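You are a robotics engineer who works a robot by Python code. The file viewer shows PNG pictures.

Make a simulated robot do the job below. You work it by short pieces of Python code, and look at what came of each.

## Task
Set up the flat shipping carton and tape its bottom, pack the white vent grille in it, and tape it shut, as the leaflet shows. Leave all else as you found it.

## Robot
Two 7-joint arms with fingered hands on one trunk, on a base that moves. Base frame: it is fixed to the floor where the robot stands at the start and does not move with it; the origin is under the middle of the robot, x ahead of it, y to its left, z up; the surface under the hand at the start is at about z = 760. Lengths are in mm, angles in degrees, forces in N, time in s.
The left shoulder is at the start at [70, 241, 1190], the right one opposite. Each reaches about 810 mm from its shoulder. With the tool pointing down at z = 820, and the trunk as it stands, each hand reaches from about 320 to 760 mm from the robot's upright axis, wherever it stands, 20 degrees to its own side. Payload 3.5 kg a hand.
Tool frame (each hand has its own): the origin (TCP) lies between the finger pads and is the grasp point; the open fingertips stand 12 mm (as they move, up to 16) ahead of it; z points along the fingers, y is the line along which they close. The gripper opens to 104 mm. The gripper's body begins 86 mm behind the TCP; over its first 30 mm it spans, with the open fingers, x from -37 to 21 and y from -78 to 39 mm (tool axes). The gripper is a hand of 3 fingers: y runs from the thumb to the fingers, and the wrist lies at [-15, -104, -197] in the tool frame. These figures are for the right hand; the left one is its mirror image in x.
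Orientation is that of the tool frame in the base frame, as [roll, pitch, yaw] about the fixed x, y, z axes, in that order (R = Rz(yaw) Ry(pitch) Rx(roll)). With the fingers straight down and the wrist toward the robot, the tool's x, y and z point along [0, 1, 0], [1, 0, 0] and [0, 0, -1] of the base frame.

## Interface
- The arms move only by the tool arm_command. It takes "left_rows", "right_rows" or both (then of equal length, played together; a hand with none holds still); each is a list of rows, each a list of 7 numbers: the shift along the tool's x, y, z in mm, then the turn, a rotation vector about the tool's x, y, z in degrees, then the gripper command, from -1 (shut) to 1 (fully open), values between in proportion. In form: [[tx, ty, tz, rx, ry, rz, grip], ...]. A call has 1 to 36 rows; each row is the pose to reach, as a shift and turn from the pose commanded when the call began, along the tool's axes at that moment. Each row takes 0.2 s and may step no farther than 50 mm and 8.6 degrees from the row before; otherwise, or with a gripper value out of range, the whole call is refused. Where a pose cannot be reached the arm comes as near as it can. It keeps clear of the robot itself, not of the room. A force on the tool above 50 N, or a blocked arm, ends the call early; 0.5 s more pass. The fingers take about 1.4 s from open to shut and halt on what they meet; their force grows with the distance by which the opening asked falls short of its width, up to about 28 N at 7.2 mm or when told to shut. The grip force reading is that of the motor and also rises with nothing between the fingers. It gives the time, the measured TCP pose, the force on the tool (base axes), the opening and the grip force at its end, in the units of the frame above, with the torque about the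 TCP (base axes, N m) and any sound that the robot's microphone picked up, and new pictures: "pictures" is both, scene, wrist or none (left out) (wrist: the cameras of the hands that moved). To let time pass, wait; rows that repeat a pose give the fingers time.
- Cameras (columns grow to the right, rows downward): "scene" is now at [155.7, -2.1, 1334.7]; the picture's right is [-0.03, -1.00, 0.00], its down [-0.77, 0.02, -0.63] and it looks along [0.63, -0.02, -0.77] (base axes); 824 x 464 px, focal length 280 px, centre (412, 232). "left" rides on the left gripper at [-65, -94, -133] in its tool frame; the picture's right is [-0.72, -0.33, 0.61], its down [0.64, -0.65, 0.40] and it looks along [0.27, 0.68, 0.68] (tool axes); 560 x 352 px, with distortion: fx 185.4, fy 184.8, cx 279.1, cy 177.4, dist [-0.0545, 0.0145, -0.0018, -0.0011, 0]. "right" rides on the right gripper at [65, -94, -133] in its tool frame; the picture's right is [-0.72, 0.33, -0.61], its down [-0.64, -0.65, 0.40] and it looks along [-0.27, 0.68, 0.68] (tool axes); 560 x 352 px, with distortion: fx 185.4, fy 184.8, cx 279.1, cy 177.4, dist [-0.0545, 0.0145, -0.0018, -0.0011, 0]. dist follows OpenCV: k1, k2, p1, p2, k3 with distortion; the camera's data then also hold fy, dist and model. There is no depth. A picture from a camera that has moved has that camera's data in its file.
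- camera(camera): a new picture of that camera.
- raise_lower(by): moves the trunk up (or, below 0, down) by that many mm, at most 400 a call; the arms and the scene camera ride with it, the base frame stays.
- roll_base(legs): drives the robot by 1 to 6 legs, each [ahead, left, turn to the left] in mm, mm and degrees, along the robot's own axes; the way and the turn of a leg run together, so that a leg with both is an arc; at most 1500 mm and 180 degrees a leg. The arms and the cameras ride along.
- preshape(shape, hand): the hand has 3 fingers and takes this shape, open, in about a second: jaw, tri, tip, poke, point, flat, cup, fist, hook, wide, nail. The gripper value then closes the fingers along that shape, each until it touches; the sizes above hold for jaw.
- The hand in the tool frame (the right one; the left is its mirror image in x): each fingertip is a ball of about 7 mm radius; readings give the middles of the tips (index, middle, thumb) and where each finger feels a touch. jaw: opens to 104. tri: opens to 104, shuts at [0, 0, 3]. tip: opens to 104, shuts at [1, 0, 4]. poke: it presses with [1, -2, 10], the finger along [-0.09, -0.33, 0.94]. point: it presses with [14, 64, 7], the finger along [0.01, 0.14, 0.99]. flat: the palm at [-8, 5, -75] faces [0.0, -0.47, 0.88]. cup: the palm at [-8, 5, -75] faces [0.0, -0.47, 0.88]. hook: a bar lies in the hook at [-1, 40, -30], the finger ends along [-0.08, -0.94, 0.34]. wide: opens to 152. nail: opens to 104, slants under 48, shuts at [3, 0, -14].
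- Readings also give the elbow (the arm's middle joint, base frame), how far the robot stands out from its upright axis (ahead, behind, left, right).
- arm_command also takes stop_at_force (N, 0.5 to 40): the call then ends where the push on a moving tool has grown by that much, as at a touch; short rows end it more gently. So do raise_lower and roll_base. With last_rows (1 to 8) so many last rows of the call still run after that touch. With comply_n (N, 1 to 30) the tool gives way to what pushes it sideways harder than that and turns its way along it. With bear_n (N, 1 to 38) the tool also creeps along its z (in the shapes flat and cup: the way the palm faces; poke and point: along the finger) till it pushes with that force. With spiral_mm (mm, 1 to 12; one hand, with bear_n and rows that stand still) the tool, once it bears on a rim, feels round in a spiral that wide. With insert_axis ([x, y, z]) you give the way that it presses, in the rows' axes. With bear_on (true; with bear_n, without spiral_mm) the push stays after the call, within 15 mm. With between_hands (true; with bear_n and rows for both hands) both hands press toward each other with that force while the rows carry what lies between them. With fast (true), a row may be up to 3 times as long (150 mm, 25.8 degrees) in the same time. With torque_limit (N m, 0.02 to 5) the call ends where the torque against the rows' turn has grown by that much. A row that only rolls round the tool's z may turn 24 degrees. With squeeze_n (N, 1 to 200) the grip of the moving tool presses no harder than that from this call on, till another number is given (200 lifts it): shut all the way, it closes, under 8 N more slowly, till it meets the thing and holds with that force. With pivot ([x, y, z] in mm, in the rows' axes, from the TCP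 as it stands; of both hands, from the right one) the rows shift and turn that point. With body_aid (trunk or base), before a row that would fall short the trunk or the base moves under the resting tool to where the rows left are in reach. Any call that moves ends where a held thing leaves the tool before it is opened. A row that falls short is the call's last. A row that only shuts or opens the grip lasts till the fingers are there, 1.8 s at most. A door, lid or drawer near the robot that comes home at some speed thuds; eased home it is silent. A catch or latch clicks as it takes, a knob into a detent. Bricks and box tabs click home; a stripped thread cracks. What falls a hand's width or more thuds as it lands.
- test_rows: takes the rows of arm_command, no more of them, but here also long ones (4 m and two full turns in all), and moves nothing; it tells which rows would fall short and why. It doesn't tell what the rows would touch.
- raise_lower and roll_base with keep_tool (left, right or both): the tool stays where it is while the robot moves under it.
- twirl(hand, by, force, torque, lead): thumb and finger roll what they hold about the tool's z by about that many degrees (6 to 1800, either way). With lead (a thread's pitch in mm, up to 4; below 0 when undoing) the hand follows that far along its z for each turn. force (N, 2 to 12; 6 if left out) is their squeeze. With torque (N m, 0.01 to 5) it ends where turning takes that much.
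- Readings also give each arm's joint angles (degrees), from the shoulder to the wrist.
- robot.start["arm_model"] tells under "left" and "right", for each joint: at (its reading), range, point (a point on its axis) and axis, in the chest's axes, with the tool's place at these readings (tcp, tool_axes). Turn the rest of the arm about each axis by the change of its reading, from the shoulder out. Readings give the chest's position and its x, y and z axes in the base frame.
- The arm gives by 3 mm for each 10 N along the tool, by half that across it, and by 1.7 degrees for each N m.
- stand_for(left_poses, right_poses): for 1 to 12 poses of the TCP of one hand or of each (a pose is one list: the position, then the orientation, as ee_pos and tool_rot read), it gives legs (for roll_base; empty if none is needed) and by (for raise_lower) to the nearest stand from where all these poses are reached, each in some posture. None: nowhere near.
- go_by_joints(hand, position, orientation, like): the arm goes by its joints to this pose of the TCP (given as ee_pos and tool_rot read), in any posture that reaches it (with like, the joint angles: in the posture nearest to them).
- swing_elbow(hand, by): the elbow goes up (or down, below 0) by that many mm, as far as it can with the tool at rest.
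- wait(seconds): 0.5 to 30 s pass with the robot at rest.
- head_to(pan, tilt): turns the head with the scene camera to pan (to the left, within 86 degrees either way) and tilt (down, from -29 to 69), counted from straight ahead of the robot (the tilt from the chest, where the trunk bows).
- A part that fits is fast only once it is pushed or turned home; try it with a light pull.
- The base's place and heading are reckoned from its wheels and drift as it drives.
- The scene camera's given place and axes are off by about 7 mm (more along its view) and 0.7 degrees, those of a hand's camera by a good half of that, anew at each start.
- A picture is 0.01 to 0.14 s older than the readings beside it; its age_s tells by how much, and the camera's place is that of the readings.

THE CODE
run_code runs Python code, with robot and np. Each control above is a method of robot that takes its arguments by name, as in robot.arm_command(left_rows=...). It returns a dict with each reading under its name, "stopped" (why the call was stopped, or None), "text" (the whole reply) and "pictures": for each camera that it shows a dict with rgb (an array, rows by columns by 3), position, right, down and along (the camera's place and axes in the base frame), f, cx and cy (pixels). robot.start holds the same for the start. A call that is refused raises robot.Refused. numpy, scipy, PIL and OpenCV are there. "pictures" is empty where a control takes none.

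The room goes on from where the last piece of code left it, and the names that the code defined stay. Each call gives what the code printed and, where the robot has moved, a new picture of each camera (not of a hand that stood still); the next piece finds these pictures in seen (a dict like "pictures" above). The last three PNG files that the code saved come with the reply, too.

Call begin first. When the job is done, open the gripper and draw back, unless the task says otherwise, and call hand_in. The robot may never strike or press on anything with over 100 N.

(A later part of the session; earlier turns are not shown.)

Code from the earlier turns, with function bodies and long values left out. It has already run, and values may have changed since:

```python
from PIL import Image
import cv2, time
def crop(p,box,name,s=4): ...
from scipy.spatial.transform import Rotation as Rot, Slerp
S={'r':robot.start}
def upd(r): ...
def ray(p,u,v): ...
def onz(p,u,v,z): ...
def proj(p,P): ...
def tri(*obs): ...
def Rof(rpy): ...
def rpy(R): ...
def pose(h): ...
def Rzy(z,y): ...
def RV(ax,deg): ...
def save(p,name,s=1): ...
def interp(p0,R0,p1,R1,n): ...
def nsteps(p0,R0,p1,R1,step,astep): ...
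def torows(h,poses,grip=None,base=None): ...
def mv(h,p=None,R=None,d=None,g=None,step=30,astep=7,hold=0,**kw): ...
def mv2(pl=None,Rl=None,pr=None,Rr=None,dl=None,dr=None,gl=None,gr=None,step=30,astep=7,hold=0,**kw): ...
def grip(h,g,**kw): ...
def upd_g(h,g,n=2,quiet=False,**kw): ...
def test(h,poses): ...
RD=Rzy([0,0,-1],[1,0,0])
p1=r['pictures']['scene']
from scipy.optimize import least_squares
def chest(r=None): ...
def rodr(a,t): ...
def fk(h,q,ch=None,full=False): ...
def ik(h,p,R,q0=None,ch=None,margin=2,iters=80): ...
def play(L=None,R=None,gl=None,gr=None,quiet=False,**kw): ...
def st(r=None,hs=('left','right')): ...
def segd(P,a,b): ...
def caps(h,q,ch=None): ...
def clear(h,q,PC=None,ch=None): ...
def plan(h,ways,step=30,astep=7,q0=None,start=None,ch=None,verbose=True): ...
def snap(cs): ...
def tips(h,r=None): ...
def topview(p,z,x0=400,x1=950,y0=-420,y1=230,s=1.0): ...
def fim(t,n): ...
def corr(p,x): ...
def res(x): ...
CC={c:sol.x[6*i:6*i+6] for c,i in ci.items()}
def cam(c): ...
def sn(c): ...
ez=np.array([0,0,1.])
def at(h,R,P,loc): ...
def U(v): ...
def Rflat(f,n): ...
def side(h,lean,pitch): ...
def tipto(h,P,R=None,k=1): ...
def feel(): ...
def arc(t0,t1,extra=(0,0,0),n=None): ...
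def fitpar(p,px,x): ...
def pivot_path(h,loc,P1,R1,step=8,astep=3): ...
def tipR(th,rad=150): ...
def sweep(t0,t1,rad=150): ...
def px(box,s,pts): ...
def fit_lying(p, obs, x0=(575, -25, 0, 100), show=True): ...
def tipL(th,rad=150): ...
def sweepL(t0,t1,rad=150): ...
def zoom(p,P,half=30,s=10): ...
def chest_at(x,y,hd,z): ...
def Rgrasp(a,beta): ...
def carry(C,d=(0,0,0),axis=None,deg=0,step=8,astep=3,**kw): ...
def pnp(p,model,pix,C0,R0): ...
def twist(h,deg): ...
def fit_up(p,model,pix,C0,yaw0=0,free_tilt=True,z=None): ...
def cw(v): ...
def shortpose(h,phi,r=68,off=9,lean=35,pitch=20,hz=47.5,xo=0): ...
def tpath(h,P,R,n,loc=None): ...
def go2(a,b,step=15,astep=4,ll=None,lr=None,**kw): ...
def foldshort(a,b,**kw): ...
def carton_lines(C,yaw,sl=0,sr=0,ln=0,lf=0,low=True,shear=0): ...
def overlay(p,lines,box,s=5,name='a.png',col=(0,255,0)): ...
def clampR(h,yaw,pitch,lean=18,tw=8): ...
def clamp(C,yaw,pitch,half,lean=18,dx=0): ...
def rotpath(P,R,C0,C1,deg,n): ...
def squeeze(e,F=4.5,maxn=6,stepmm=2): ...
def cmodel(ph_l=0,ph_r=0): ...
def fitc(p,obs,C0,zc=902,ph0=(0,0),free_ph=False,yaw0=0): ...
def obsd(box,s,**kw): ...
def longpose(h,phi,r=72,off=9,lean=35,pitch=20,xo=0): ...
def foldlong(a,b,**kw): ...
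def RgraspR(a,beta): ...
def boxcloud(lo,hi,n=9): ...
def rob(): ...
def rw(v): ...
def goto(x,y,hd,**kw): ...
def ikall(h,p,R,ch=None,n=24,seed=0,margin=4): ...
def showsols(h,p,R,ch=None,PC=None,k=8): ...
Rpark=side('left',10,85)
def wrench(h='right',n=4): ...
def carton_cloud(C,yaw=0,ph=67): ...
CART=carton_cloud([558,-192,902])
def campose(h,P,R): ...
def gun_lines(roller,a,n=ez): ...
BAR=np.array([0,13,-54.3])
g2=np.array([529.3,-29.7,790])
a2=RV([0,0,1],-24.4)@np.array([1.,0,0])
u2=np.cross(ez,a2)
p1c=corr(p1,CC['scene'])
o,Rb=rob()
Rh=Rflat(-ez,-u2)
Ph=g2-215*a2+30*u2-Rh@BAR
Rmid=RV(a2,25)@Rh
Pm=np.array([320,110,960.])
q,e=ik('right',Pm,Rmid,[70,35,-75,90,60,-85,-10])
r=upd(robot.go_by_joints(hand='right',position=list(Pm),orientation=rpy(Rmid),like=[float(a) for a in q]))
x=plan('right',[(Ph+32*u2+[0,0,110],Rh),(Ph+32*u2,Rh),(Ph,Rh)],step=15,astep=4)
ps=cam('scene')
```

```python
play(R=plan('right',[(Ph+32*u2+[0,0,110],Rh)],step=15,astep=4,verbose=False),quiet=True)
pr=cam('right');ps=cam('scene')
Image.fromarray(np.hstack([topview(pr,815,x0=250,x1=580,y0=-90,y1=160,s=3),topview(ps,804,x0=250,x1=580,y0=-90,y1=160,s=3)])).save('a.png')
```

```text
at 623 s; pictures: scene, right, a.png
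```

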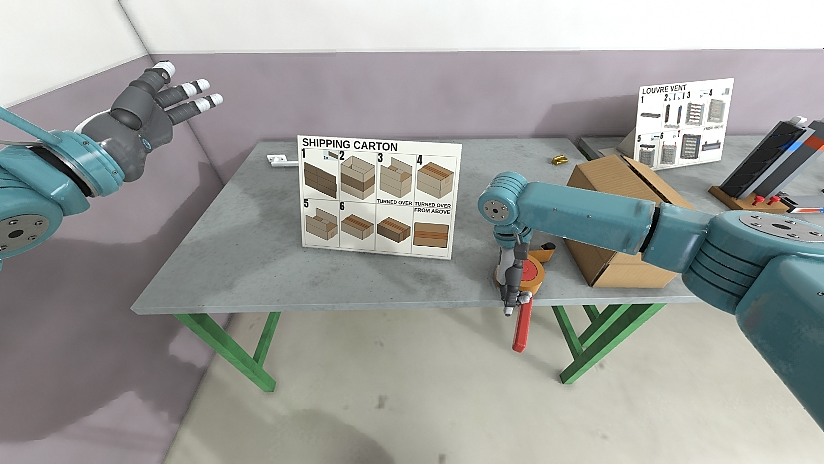

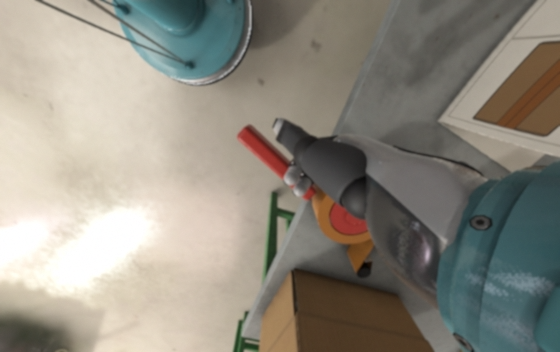

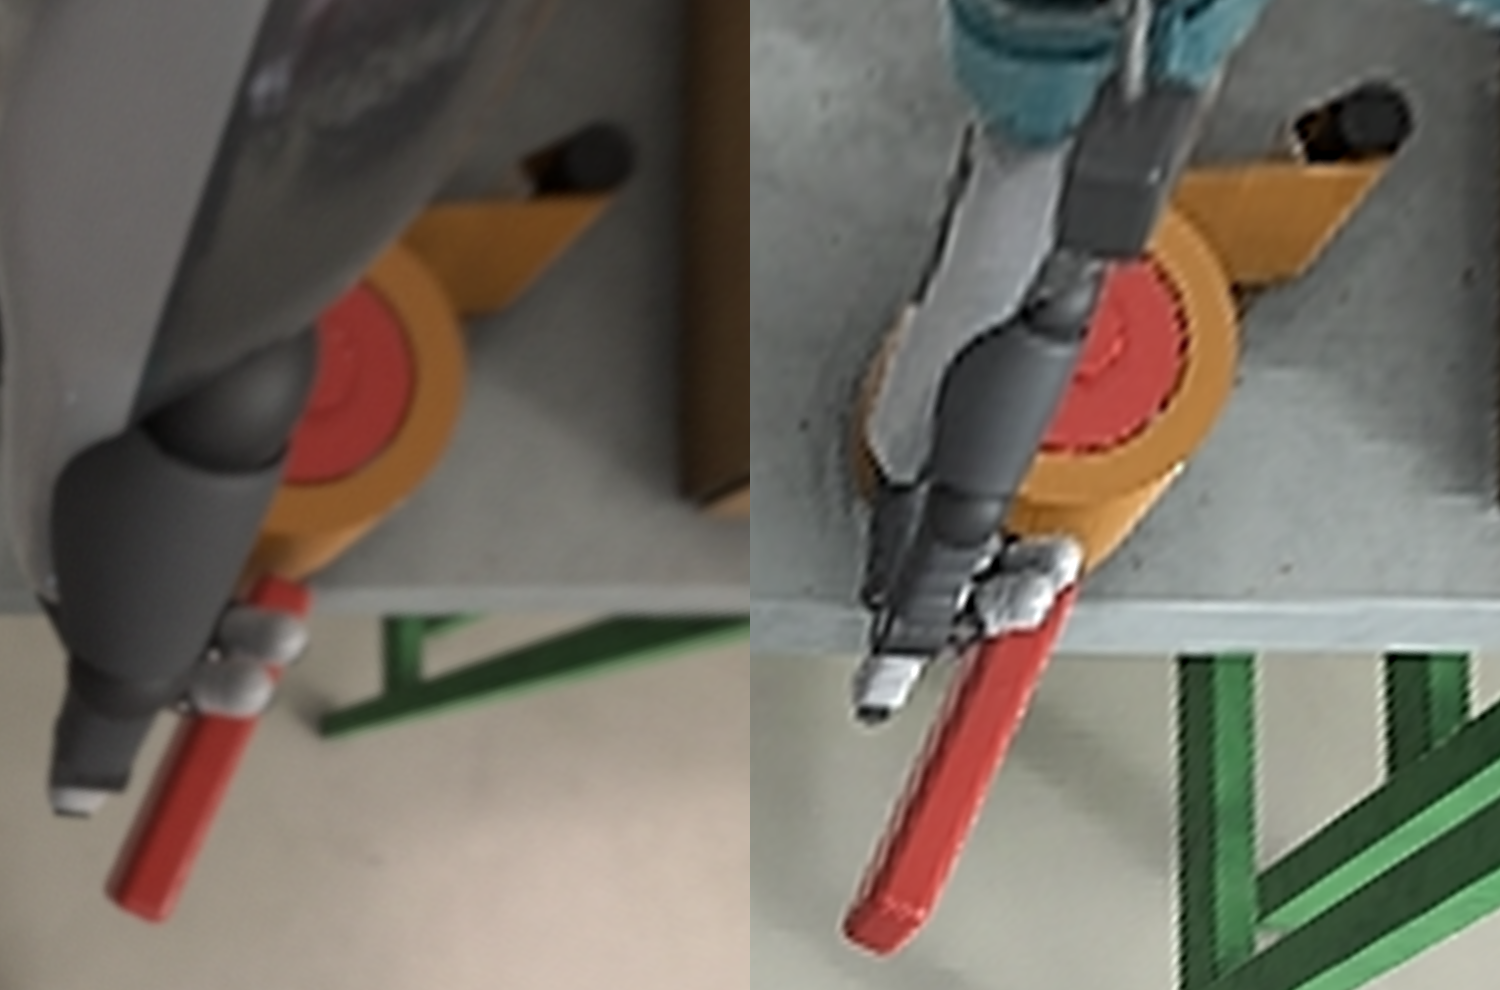

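```python
g2=np.array([528.5,-39.5,790]);a2=RV([0,0,1],-25.1)@np.array([1.,0,0]);u2=np.cross(ez,a2)
Rh=Rflat(-ez,-u2);Ph=g2-215*a2+30*u2-Rh@BAR
mv('right',Ph+54*u2-30*a2+[0,0,70],Rh,step=10,quiet=True)
mv('right',Ph+54*u2-30*a2,Rh,step=6,stop_at_force=2.5)
mv('right',Ph+20*u2-15*a2,Rh,step=4,stop_at_force=2.5)
print((tips('right')-g2)@np.stack([a2,u2,ez],1))
pr=cam('right');ps=cam('scene')
Image.fromarray(np.hstack([overlay(pr,gun_lines(g2,a2),(170,60,400,260),4,None),overlay(ps,gun_lines(g2,a2),(470,250,570,350),8,None)])).save('a.png')
```

```text
R [319.3, 91.9, 774.7] [-117.9, 0.3, 155.3] F [0.0, 0.0, -0.6] T [0.01, 0.01, 0.0] w 39.8 gf 0.1 q [72, 21, -96, 71, 66, -94, -10]
R [318.0, 55.2, 773.5] [-118.3, -0.4, 154.8] F [-0.2, -0.2, 0.1] T [-0.02, -0.02, 0.01] w 39.8 gf 0.0 q [72, 27, -95, 74, 66, -92, -13]
[[-239.39   27.19  -37.84]
 [-220.04   22.28  -43.67]
 [-280.34   56.56  -38.59]]
at 630 s; pictures: scene, right, a.png
```

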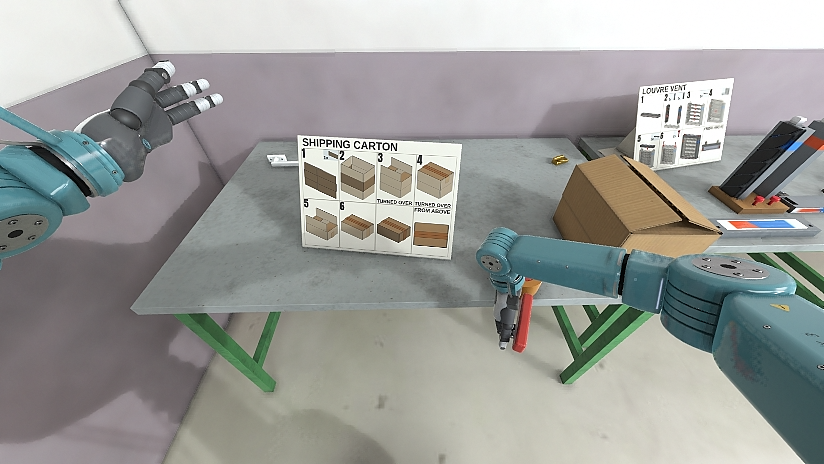

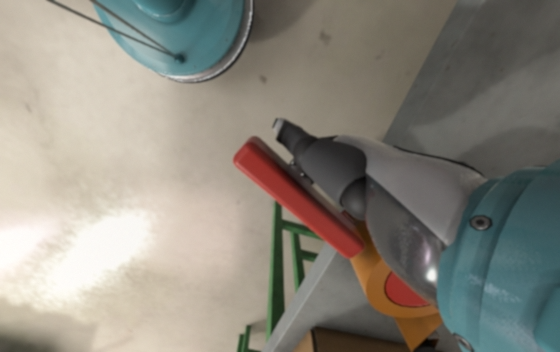

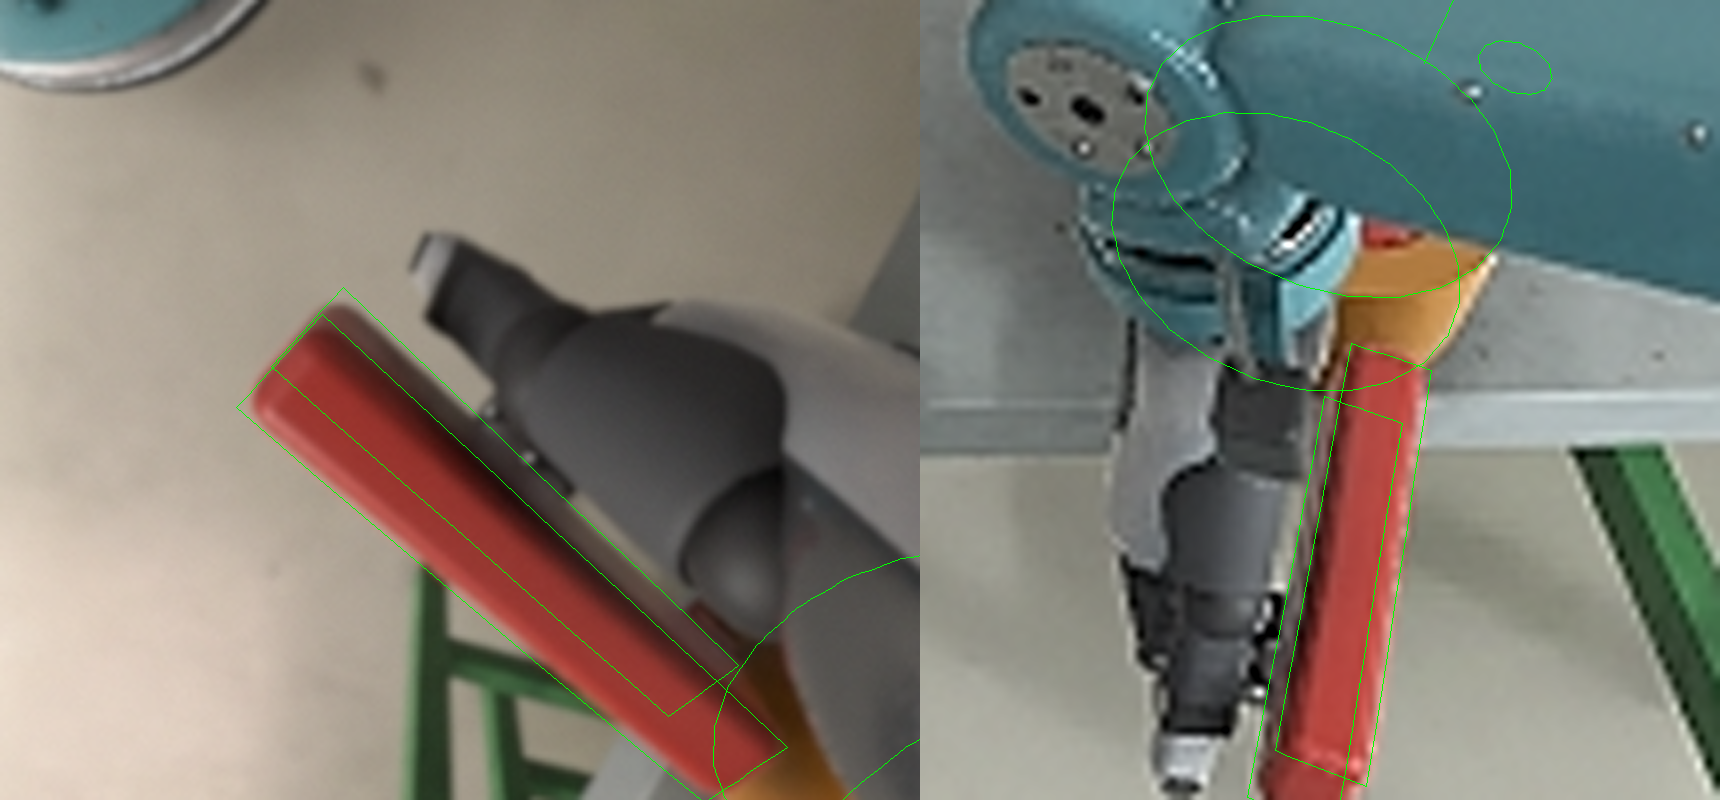

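```python
def fn(f,n,x=0): return np.array([x,.883*f-.47*n,.47*f+.883*n])
Rh2=RV([0,0,1],-12)@Rh;BAR=fn(-10,-51)
Ph2=g2-216*a2+30*u2-Rh2@BAR
mv('right',Ph2+6*u2,Rh2,step=3,astep=2,stop_at_force=3)
mv('right',Ph2,Rh2,step=2,stop_at_force=3)
print((tips('right')-g2)@np.stack([a2,u2,ez],1))
pr=cam('right');a_=overlay(pr,gun_lines(g2,a2),(170,60,420,310),3,None)
for g in (0.4,0.0):
    r=grip('right',g,n=3);print(r['right_fingertips'])
pr=cam('right');b_=overlay(pr,gun_lines(g2,a2),(170,60,420,310),3,None)
Image.fromarray(np.hstack([a_,b_])).save('a.png')
```

```text
R [318.0, 42.8, 781.4] [-118.0, 0.0, 142.9] F [-0.9, 0.1, -0.3] T [-0.02, 0.0, 0.04] w 39.8 gf 0.0 q [72, 28, -92, 69, 69, -94, -8]
R [316.3, 39.9, 781.7] [-118.0, 0.1, 142.9] F [-0.1, 0.2, 0.2] T [-0.01, 0.0, -0.01] w 39.8 gf 0.1 q [73, 29, -94, 71, 70, -93, -7]
[[-227.76   13.58  -29.87]
 [-209.79    4.74  -35.51]
 [-261.77   50.75  -31.13]]
R [314.4, 39.1, 779.9] [-117.9, 0.0, 142.9] F [0.4, 0.0, -0.1] T [-0.05, 0.1, -0.06] w 25.8 gf 2.3 q [73, 28, -94, 70, 70, -93, -7]
   left_mean force : [0.01, 0.03, 0.06]
   right_mean force : [-0.07, -0.13, -0.2]
   right_touch : [[9.1, 24.3, -29.6], [-11.3, 36.6, -53.1], [28.6, 3.5, -60.9]]
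[[7.5, 17.7, -25.6], [-9.9, 16.3, -23.7], [49.5, 48.2, -42.2]]
R [314.3, 39.2, 779.9] [-117.7, 0.0, 142.9] F [0.8, -0.4, -0.1] T [-0.15, 0.1, -0.1] w 19.4 gf 2.6 q [73, 28, -94, 70, 70, -93, -7]
   left_mean force : [0.07, 0.13, -0.07]
   right_mean force : [0.37, -0.31, -0.03]
   right_touch : [[8.0, 21.2, -29.4], None, [28.3, 0.2, -62.7]]
[[6.7, 10.8, -28.8], [-10.5, 8.4, -33.1], [49.5, 48.2, -42.2]]
at 636 s; pictures: scene, right, a.png
```

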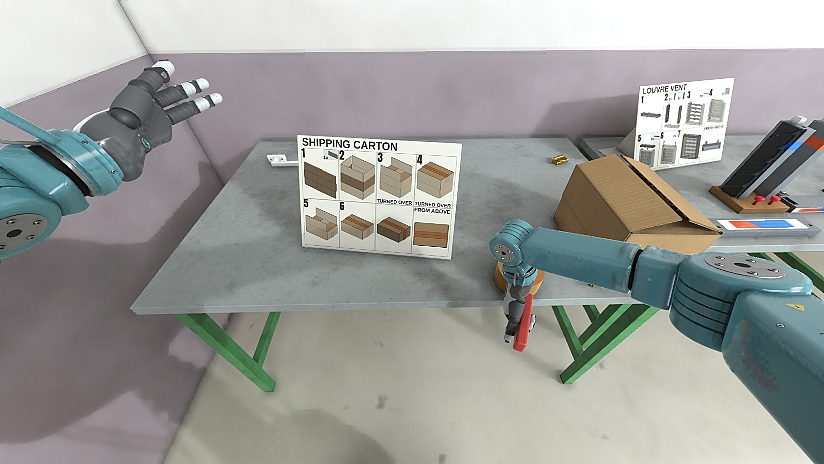

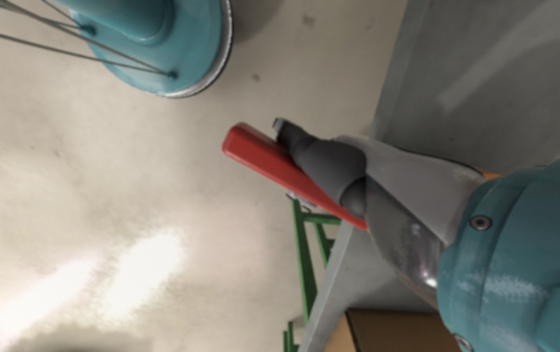

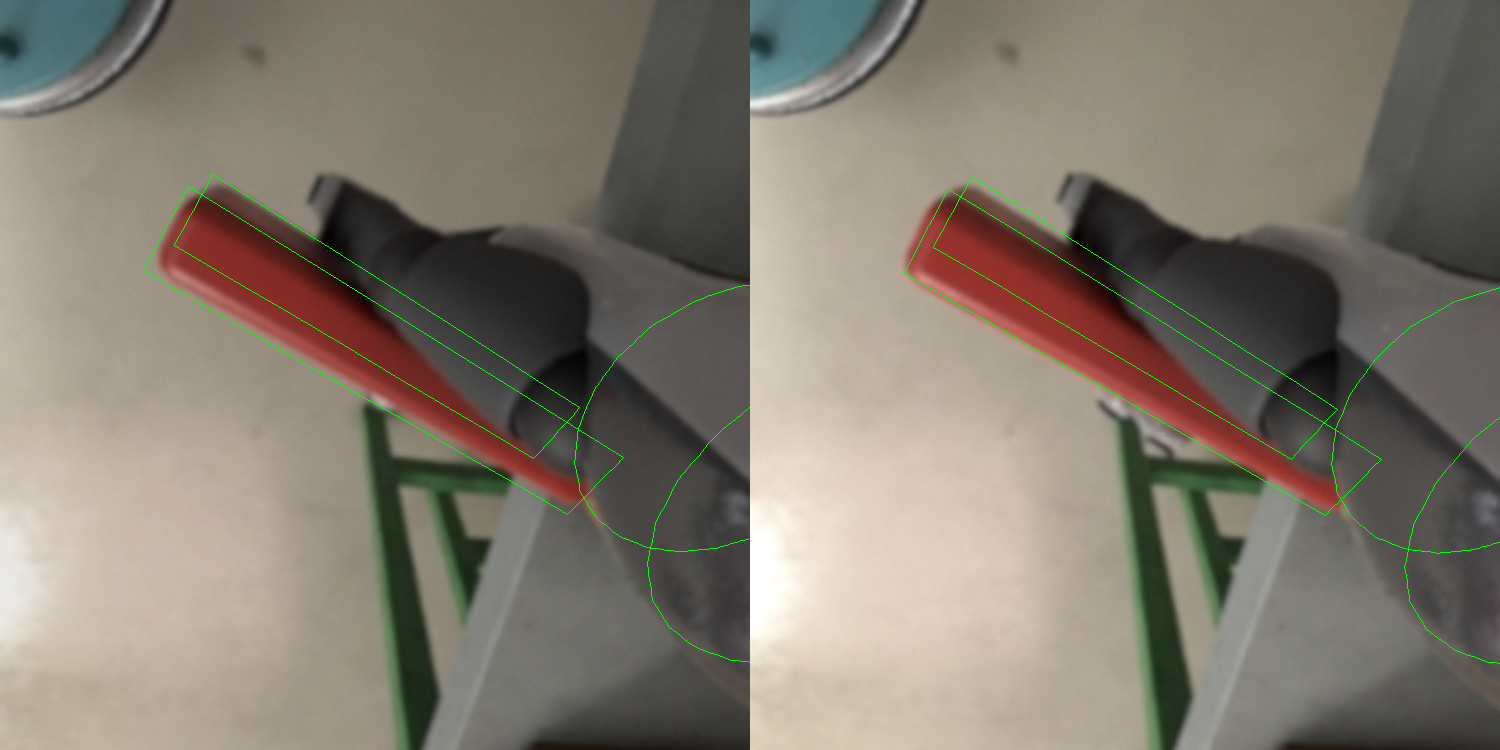

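```python
r=grip('right',-1,n=4);print(r['right_fingertips'])
pr=cam('right');a_=overlay(pr,gun_lines(g2,a2),(170,60,420,310),3,None)
PA,RA=pose('right')
mv('right',d=[0,0,15],step=2,quiet=True);F,T=wrench(n=2);print(F,T@a2,T@u2,T[2],S['r'].get('right_touch'))
mv('right',d=[0,0,25],step=3,quiet=True);F,T=wrench(n=3);print(F,T@a2,T@u2,T[2],S['r'].get('right_touch'),S['r']['right_fingertips'])
pr=cam('right');b_=overlay(pr,gun_lines(g2+pose('right')[0]-PA,a2),(170,60,420,310),3,None)
Image.fromarray(np.hstack([a_,b_])).save('a.png')
```

```text
R [314.3, 38.9, 779.9] [-117.8, -0.1, 142.6] F [-0.4, -1.5, -0.1] T [-0.09, 0.17, -0.14] w 10.9 gf 27.8 q [73, 28, -94, 70, 70, -93, -8]
   left_mean force : [0.08, -0.07, 0.01]
   right_mean force : [0.05, -0.59, 0.1]
   right_touch : [[7.6, 1.0, -41.5], [-9.3, 2.4, -46.5], [23.7, -4.6, -67.5]]
[[6.7, -0.5, -39.1], [-10.1, 1.4, -41.9], [49.6, 47.8, -42.2]]
[ 0.32 -0.06 -4.18] -0.32925195570893967 0.4199918447563459 0.01 [[7.2, -2.7, -42.5], [-12.1, 27.1, -56.7], [22.6, -5.5, -70.9]]
[ 0.01 -0.06 -4.17] -0.3526381909689653 0.4384843537600378 0.0 [[6.1, -2.8, -41.5], [-11.6, 26.6, -56.9], [22.8, -5.5, -69.9]] [[5.6, -6.0, -41.1], [-10.0, -2.9, -45.6], [50.1, 48.0, -42.5]]
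at 644 s; pictures: scene, right, a.png
```

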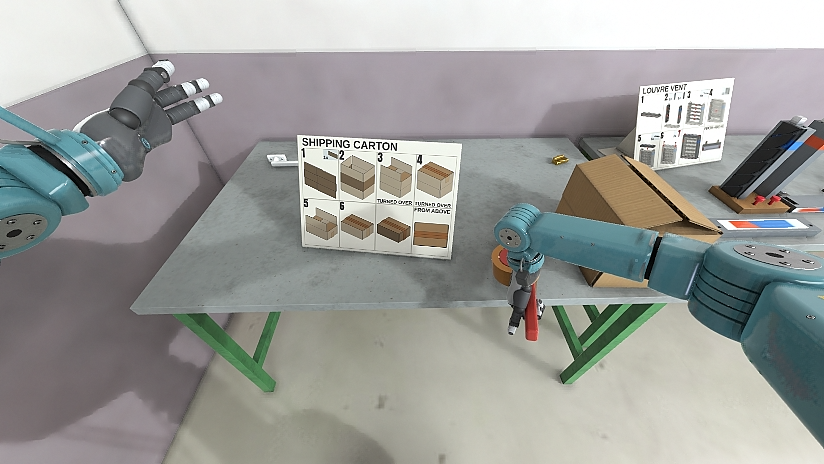

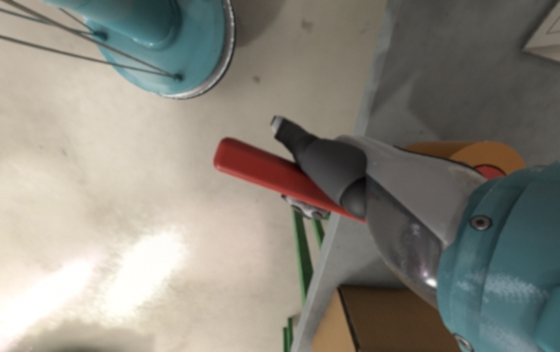

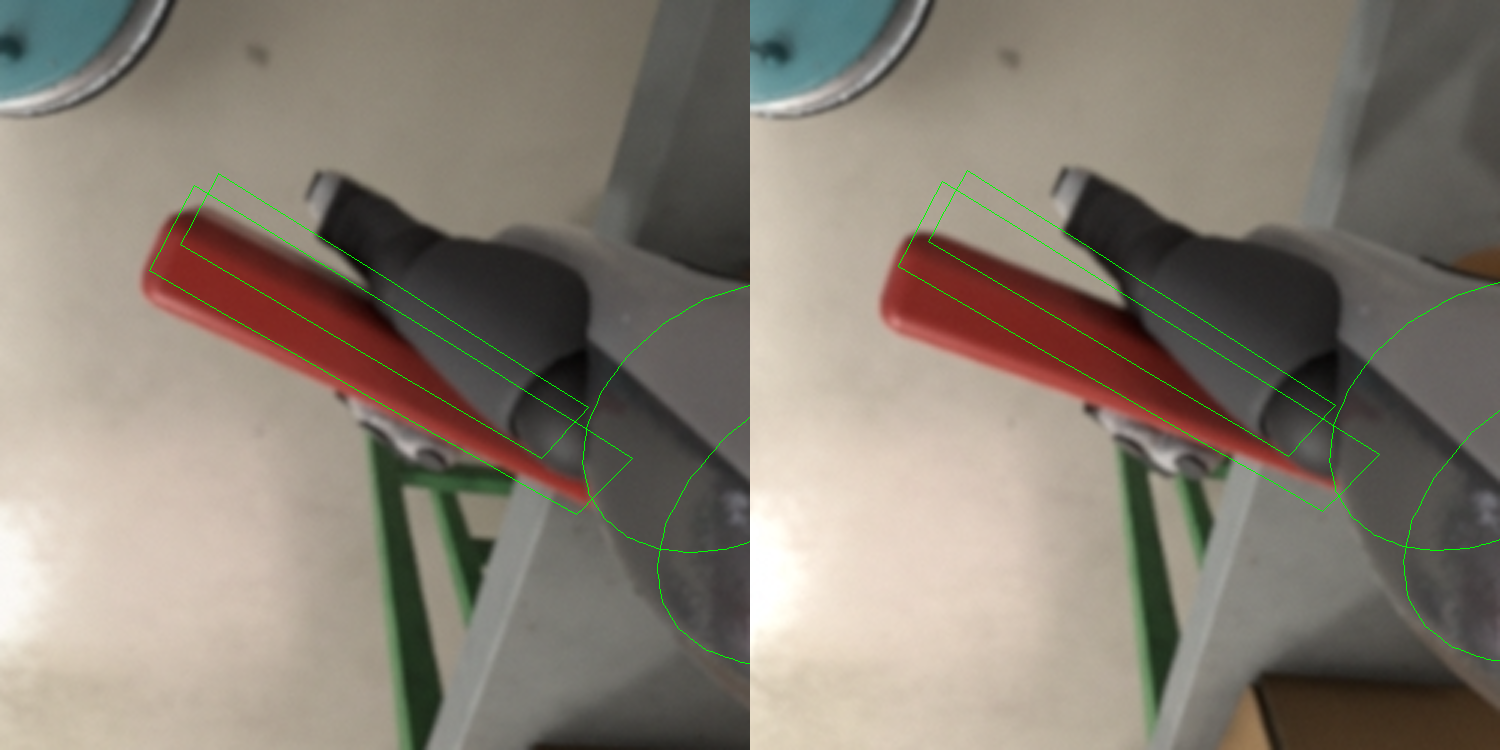

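```python
P,R=pose('right')
a_w=RV([0,0,1],-11)@np.array([1.,0,0]);Gw=np.stack([a_w,np.cross(ez,a_w),ez],1)
RG=R.T@Gw; PG=fn(-22,-52)-RG@np.array([-216,30,0.])   # gun frame (origin roller centre) in tool frame
def gun_now():
    P,R=pose('right');return P+R@PG,R@RG
def tool_for(roller,Gw):
    R=Gw@RG.T;return np.array(roller,float)-R@PG,R
def Gdir(e,hd=180):
    t=Rof([0,0,hd])[:,0];er=np.radians(e);a=-(t*np.cos(er)+ez*np.sin(er));u=-t*np.sin(er)+ez*np.cos(er);return np.stack([a,u,np.cross(a,u)],1)
GPTS=np.array([[0,0,25],[0,0,-28],[-294,30,0],[-106,113,25],[-106,113,-28],[-53,60,0],[-160,60,-28],[-106,6,-28]],float)
mv('right',d=[0,0,60],step=8,quiet=True)
r=upd(robot.raise_lower(by=80));st(r,['right'])
goto(-220,300,0);st(hs=['right'])
w=tool_for([330,90,890],Gdir(90))
x=plan('right',[w],step=15,astep=4)
print(np.round([((p+R@PG)+GPTS@(R@RG).T).min(0)[2] for p,R in x[::4]]),np.round([((p+R@PG)+GPTS@(R@RG).T).max(0)[0] for p,R in x[::4]]))
```

```text
R [312.9, 40.6, 959.6] [-118.1, -0.1, 142.7] F [-0.4, 0.3, -4.8] T [-0.14, 0.52, -0.02] w 5.6 gf 28.2 q [66, 30, -68, 77, 60, -115, -12]
   right_touch : [[7.5, -3.7, -43.6], [-12.3, 27.6, -57.4], [23.0, -6.1, -70.6]]
base [-220.2, 294.0, 0.3] None chest [-189.5, 296.4, 1279.8]
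R [213.9, 10.1, 960.3] [-117.9, -0.1, 143.8] F [-0.3, -0.1, -3.8] T [-0.19, 0.58, 0.02] w 5.6 gf 27.7 q [66, 30, -68, 77, 60, -115, -12]
   right_touch : [[7.7, -3.5, -43.0], [-11.7, 26.9, -56.1], [22.9, -7.1, -70.2]]
  [ 313.  112. 1129.] q [  70.   21.  -65.   19.  161. -107.   12.] err 73.4 leaflet (305, 'palm')
[950. 930. 909. 890. 876. 870. 874. 890.] [456. 463. 459. 450. 459. 460. 454. 443.]
at 650 s; pictures: scene, right, left
```

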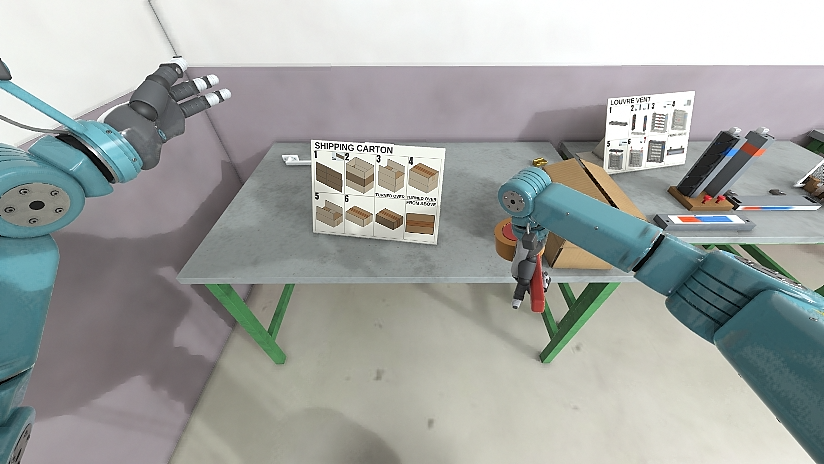

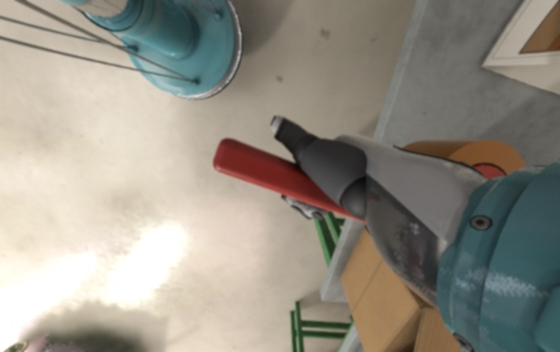

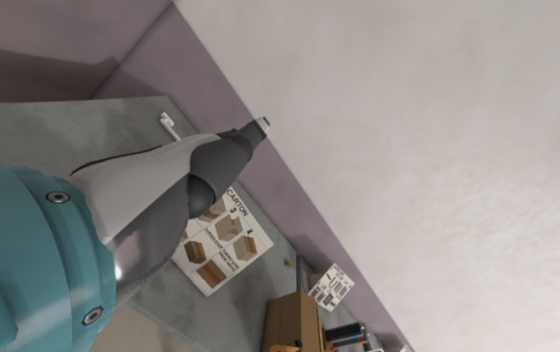

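```python
o,Rb=rob()
w1=tool_for(rw([470,-140,880]),Gdir(55,140)@RV([1,0,0],0));w2=tool_for(rw([450,-60,880]),Gdir(85,125))
x=plan('right',[w2],step=15,astep=4)
q=S['r']['right_joint angles']
for p_,R_ in x[::5]:
    q,e=ik('right',p_,R_,q);g=(p_+R_@PG)+GPTS@(R_@RG).T;print(q.round(),round(e,1),g.min(0).round(),g.max(0).round())
print(test('right',x[:36]))
```

```text
[ 227.  280. 1117.] q [ 11.  20. -22. 110.  99. -31.  40.] err 0.0 leaflet (333, 'palm')
[  68.   30.  -70.   76.   65. -113.  -10.] 0.0 [171. -21. 955.] [ 451.  115. 1015.]
[  67.   30.  -60.   71.   76. -112.   -4.] 0.1 [187. -46. 951.] [ 438.  112. 1046.]
[  64.   31.  -51.   70.   86. -108.    4.] 0.2 [203. -56. 937.] [ 414.  140. 1063.]
[  57.   33.  -41.   74.   95. -100.   13.] 0.0 [218. -48. 918.] [ 403.  163. 1094.]
[ 47.  35. -33.  82. 103. -88.  22.] 0.0 [229. -17. 898.] [ 392.  181. 1122.]
[ 35.  35. -26.  91. 107. -72.  29.] 0.0 [235.  36. 882.] [ 373.  196. 1144.]
[ 23.  31. -21. 101. 106. -54.  35.] 0.0 [237.  83. 874.] [ 347.  211. 1161.]
[ 13.  22. -21. 109. 101. -35.  39.] 0.0 [214. 126. 878.] [ 318.  243. 1174.]
every row is in reach
right fingertips at the last pose, as now bent (base frame): [[227.0, 231.0, 1108.0], [227.0, 230.0, 1091.0], [289.0, 228.0, 1143.0]]
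at 650 s; pictures: scene
```

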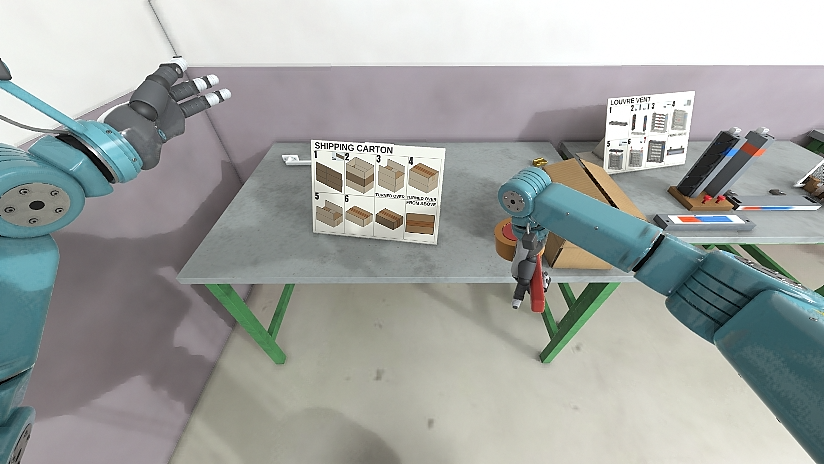

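```python
play(R=x)
F,T=wrench(n=2);print(F,T,S['r']['right_fingertips'])
upd(robot.head_to(pan=-5,tilt=45))
ps=cam('scene');g,Gw=gun_now()
u,v=proj(ps,g+Gw@[-150,30,0])[0].astype(int)
_=overlay(ps,gun_lines(g,Gw[:,0],Gw[:,2]),(u-110,v-120,u+110,v+100),4,'a.png');print(u-110,v-120)
```

```text
R [228.7, 280.4, 1115.9] [-28.1, -68.9, -54.6] F [1.7, -0.2, -3.7] T [0.31, 0.04, 0.0] w 3.1 gf 28.3 q [19, 31, -34, 110, 115, -18, 31]
   right_touch : [[7.2, -5.3, -45.7], [-9.8, -5.2, -54.2], [21.1, -8.5, -72.0]]
[ 0.04  0.05 -4.15] [0.3  0.08 0.01] [[5.5, -7.9, -43.3], [-9.8, -7.6, -51.3], [51.8, 47.1, -42.0]]
319 138
at 660 s; pictures: scene, right, a.png
```

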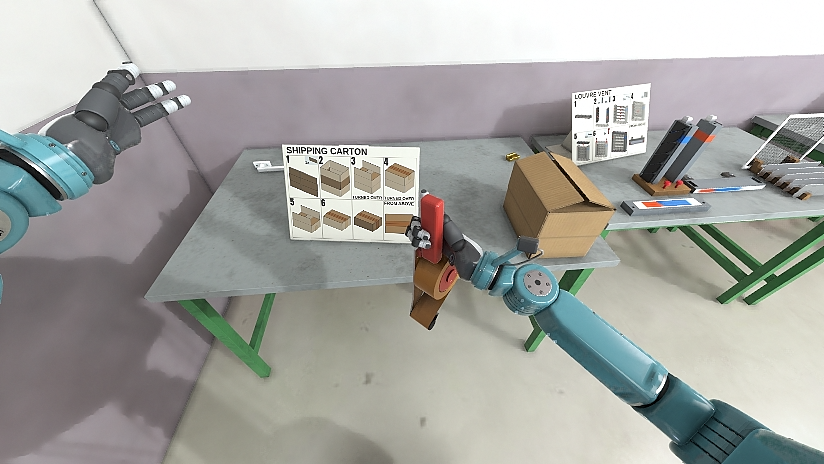

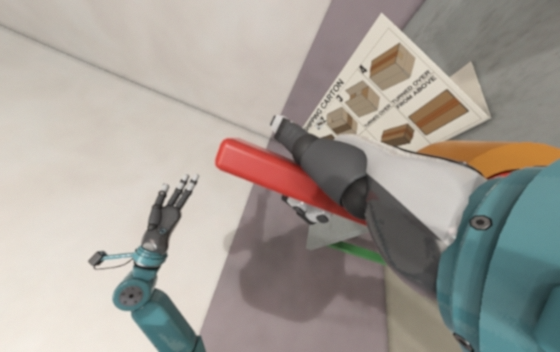

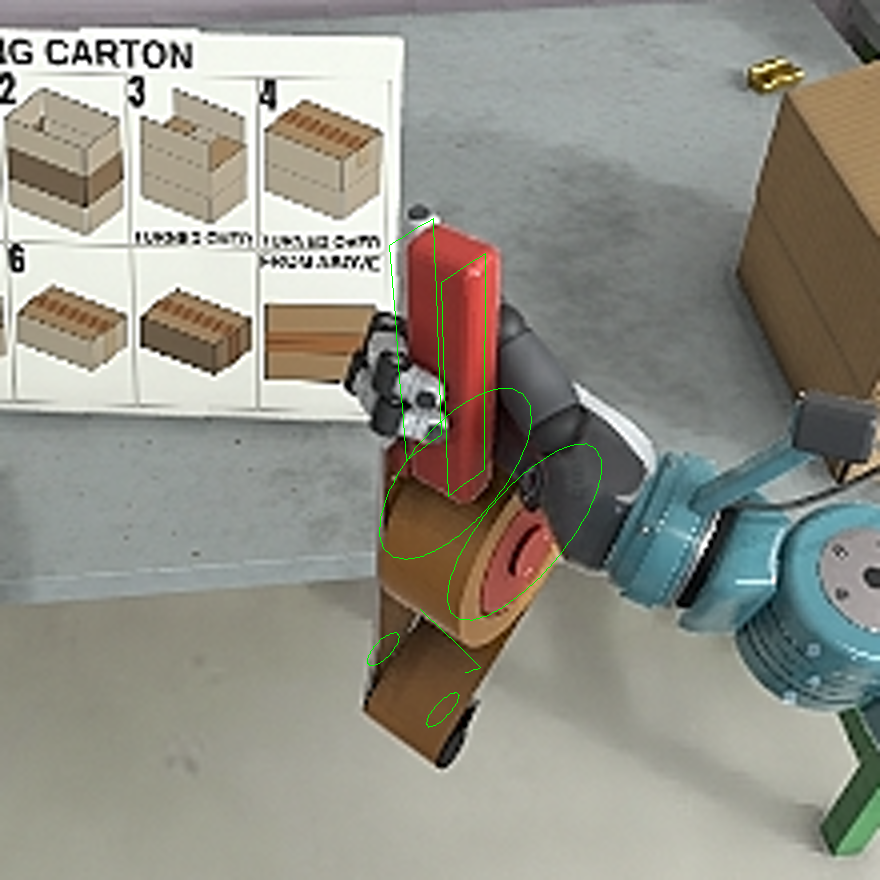

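```python
def redmask(p):
    im=np.asarray(p['rgb'],np.float32);R_,G_,B_=im[...,0],im[...,1],im[...,2]
    return (R_-G_)/(R_+G_+B_+20)-1.0*np.abs(G_-B_)/(R_+G_+B_+20)
def redcont(p,roi_pts,margin=14,thr=0.11):
    m=cv2.resize(redmask(p),None,fx=3,fy=3,interpolation=cv2.INTER_LINEAR)>thr
    uv=proj(p,roi_pts);ok=((np.array(roi_pts)-p['position'])@p['along'])>25
    if ok.sum()<3: return np.zeros((0,2))
    roi=np.zeros(m.shape,np.uint8);cv2.fillConvexPoly(roi,cv2.convexHull(np.int32(np.clip(uv[ok],-500,1500)*3)),1);roi=cv2.dilate(roi,np.ones((margin*6,margin*6),np.uint8))
    m=cv2.morphologyEx((m&(roi>0)).astype(np.uint8),cv2.MORPH_OPEN,np.ones((5,5),np.uint8));m=cv2.morphologyEx(m,cv2.MORPH_CLOSE,np.ones((7,7),np.uint8))
    cs,_=cv2.findContours(m,cv2.RETR_EXTERNAL,cv2.CHAIN_APPROX_NONE);cs=[c[::4,0] for c in cs if cv2.contourArea(c)>150]
    return (np.concatenate(cs)+.5)/3-.5 if cs else np.zeros((0,2))
_d=np.array([[x,y,z] for x in(-1,0,1) for y in(-1,0,1) for z in(-1,0,1) if(x,y,z)!=(0,0,0)],float);_d/=np.linalg.norm(_d,axis=1)[:,None]
def handle_pts(hw=11,hh=15,rr=4,a0=-294,a1=-164):
    return np.concatenate([np.array([A,30+su*(hw-rr),sn_*(hh-rr)])+rr*_d for A in(a0+rr,a1-rr) for su in(-1,1) for sn_ in(-1,1)])
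HP=handle_pts();_t=np.linspace(0,2*np.pi,32,endpoint=False)
HUB=np.stack([-106.3+37*np.cos(_t),59.9+37*np.sin(_t),np.full(32,25.)],1)
def undist(p,uv):
    if 'dist' not in p: return (uv-[p['cx'],p['cy']])
    K=np.array([[p['f'],0,p['cx']],[0,p['fy'],p['cy']],[0,0,1]],float)
    return cv2.undistortPointsIter(uv.reshape(-1,1,2).astype(float),K,np.array(p['dist'],float),None,None,(3,30,1e-8))[:,0]*p['f']
def pin(p,P):
    Q=P-p['position'];return np.stack([Q@p['right'],Q@p['down']],1)/np.maximum(Q@p['along'],15)[:,None]*p['f']
from scipy.spatial import ConvexHull
def sd(poly,pts):
    eq=ConvexHull(poly).equations;return (pts@eq[:,:2].T+eq[:,2]).max(1)
def fit_gun(views,extra=(),prior=None,pw=(0.03,0.05),verbose=True):
    # views: list of (picture, toolP, toolR); extra: list of (view index, gunpoint, pixel)
    PG0,RG0=prior or (PG,RG);c0=np.array([-216,30,0.]);data=[]
    for p,P,R in views:
        W=P+(PG0+np.r_[HP[::5],HUB]@RG0.T)@R.T;uv=redcont(p,W);data.append((undist(p,uv) if len(uv) else uv))
    def unpack(x):
        Rg=RG0@Rot.from_rotvec(np.radians(x[3:])).as_matrix();return PG0+RG0@(c0+x[:3])-Rg@c0,Rg
    def f(x,sc):
        Pg,Rg=unpack(x);out=[]
        for (p,P,R),pts in zip(views,data):
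            if not len(pts): continue
            W=lambda m:P+(Pg+m@Rg.T)@R.T
            d=sd(pin(p,W(HP)),pts)
            if (p['position']-W(HUB)[0])@(R@Rg[:,2])>0 and ((W(HUB)-p['position'])@p['along']).min()>20:
                d2=sd(pin(p,W(HUB)),pts);d=np.where((np.abs(d2)<np.abs(d))|((d>0)&(d2<0)),d2,d)
            out.append(np.where(d>0,np.sqrt(2*sc*sc*(np.sqrt(1+(d/sc)**2)-1)),-sc*np.sqrt(np.minimum(np.log1p((d/sc)**2),1.5)))*0.3)
        for i,m,uv in extra:
            p,P,R=views[i];out.append((proj(p,P+R@(Pg+Rg@np.array(m,float)))[0]-uv)*1.5)
        return np.concatenate(out+[x[:3]*pw[0],x[3:]*pw[1]])
    x=np.zeros(6)
    for sc in (6,2.5,1.0): x=least_squares(f,x,args=(sc,),diff_step=None,x_scale=1.0,jac='3-point').x
    Pg,Rg=unpack(x)
    if verbose: print('gun shift(a,u,n)',x[:3].round(1),'rot',x[3:].round(1),'roller moved (gun axes)',(RG0.T@(Pg-PG0)).round(1),'npts',[len(d) for d in data])
    return Pg,Rg
def show_gun(views,name='a.png',size=700,extra_lines=()):
    ims=[]
    for p,P,R in views:
        g,Gw=P+R@PG,R@RG;pts=g+GPTS@Gw.T;ok=((pts-p['position'])@p['along'])>30;uv=np.clip(proj(p,pts[ok]),0,[p['rgb'].shape[1],p['rgb'].shape[0]])
        c=(uv.min(0)+uv.max(0))/2;h=int(min(max((uv.max(0)-uv.min(0)).max()/2+15,50),175));u0=int(np.clip(c[0]-h,0,p['rgb'].shape[1]-2*h));v0=int(np.clip(c[1]-h,0,p['rgb'].shape[0]-2*h))
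        ls=[l for l in gun_lines(g,Gw[:,0],Gw[:,2]) if ((np.array(l)-p['position'])@p['along']).min()>20]
        im=overlay(p,ls+list(extra_lines),(u0,v0,u0+2*h,v0+2*h),size/(2*h),None);ims.append(cv2.resize(im,(size,size)));print('crop',(u0,v0),'scale',round(size/(2*h),3))
    Image.fromarray(np.hstack(ims)).save(name)
def views(cs=('scene','right','left')):
    P,R=pose('right');return [(cam(c),P,R) for c in cs]
Rl=RV([0,0,1],-100)@RV([0,1,0],-15)@RD;Pl=rw([430,210,1000])
c=campose('left',Pl,Rl);g,Gw=gun_now();print(c['position'],proj(c,g+GPTS[:4]@Gw.T))
x=plan('left',[(rw([480,260,1100]),RV([0,0,1],-60)@RV([0,1,0],-30)@RD),(Pl,Rl)])
```

```text
[ 166.13  640.75 1104.14] [[279.67 171.68]
 [271.25 189.23]
 [162.05  90.73]
 [226.93 151.74]]
  [ 258.  556. 1100.] q [ 25.  52.  -5. 104. 103. -65. -44.] err 0.1 leaflet (396, 'fing')
  [ 208.  506. 1000.] q [ 41.  42. -27.  90. 102. -92. -71.] err 0.1 leaflet (389, 'thumb')
at 660 s; pictures: none, as the robot has not moved
```

```python
Pl=rw([470,260,960]);best=None
for yw in range(-110,0,5):
    for tl in range(-50,20,5):
        Rl=RV([0,0,1],yw)@(RV([0,1,0],tl) if tl else np.eye(3))@RD;uv=proj(campose('left',Pl,Rl),g+GPTS[:4]@Gw.T)
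        c=np.linalg.norm(uv.mean(0)-[400,170])
        if best is None or c<best[0]: best=(c,yw,tl,uv,Rl)
print(best[:4]);Rl=best[4]
x=plan('left',[(Pl,Rl)]);play(L=x)
V=views();PG,RG=fit_gun(V,extra=[(0,[0,0,25],np.array(px((319,138),4,[(455,738)])[0]))]);show_gun(V,size=600)
```

```text
(np.float64(60.69180569026124), -60, -50, array([[408.98, 145.38],
       [387.99, 162.48],
       [304.81,  55.49],
       [359.27, 117.57]]))
  [248. 556. 960.] q [ 10.  28.   9.  82. 113. -72. -86.] err 0.3 leaflet (349, 'thumb')
L [248.6, 555.0, 959.2] [130.2, -0.1, 30.1] F [-0.8, 0.5, 0.9] T [-0.01, 0.01, 0.0] w 0.0 gf 0.1 q [10, 28, 9, 83, 112, -72, -86]
   right_touch : [[7.9, -6.7, -47.5], [-8.6, -6.8, -53.8], [21.0, -9.1, -71.5]]
gun shift(a,u,n) [2.1 1.1 4.7] rot [-11.   -1.7  -3.7] roller moved (gun axes) [ -0.4 -11.6  17.9] npts [190, 271, 105]
crop (362, 185) scale 3.947
crop (210, 2) scale 1.714
crop (291, 35) scale 4.286
at 664 s; pictures: scene, left, a.png
```

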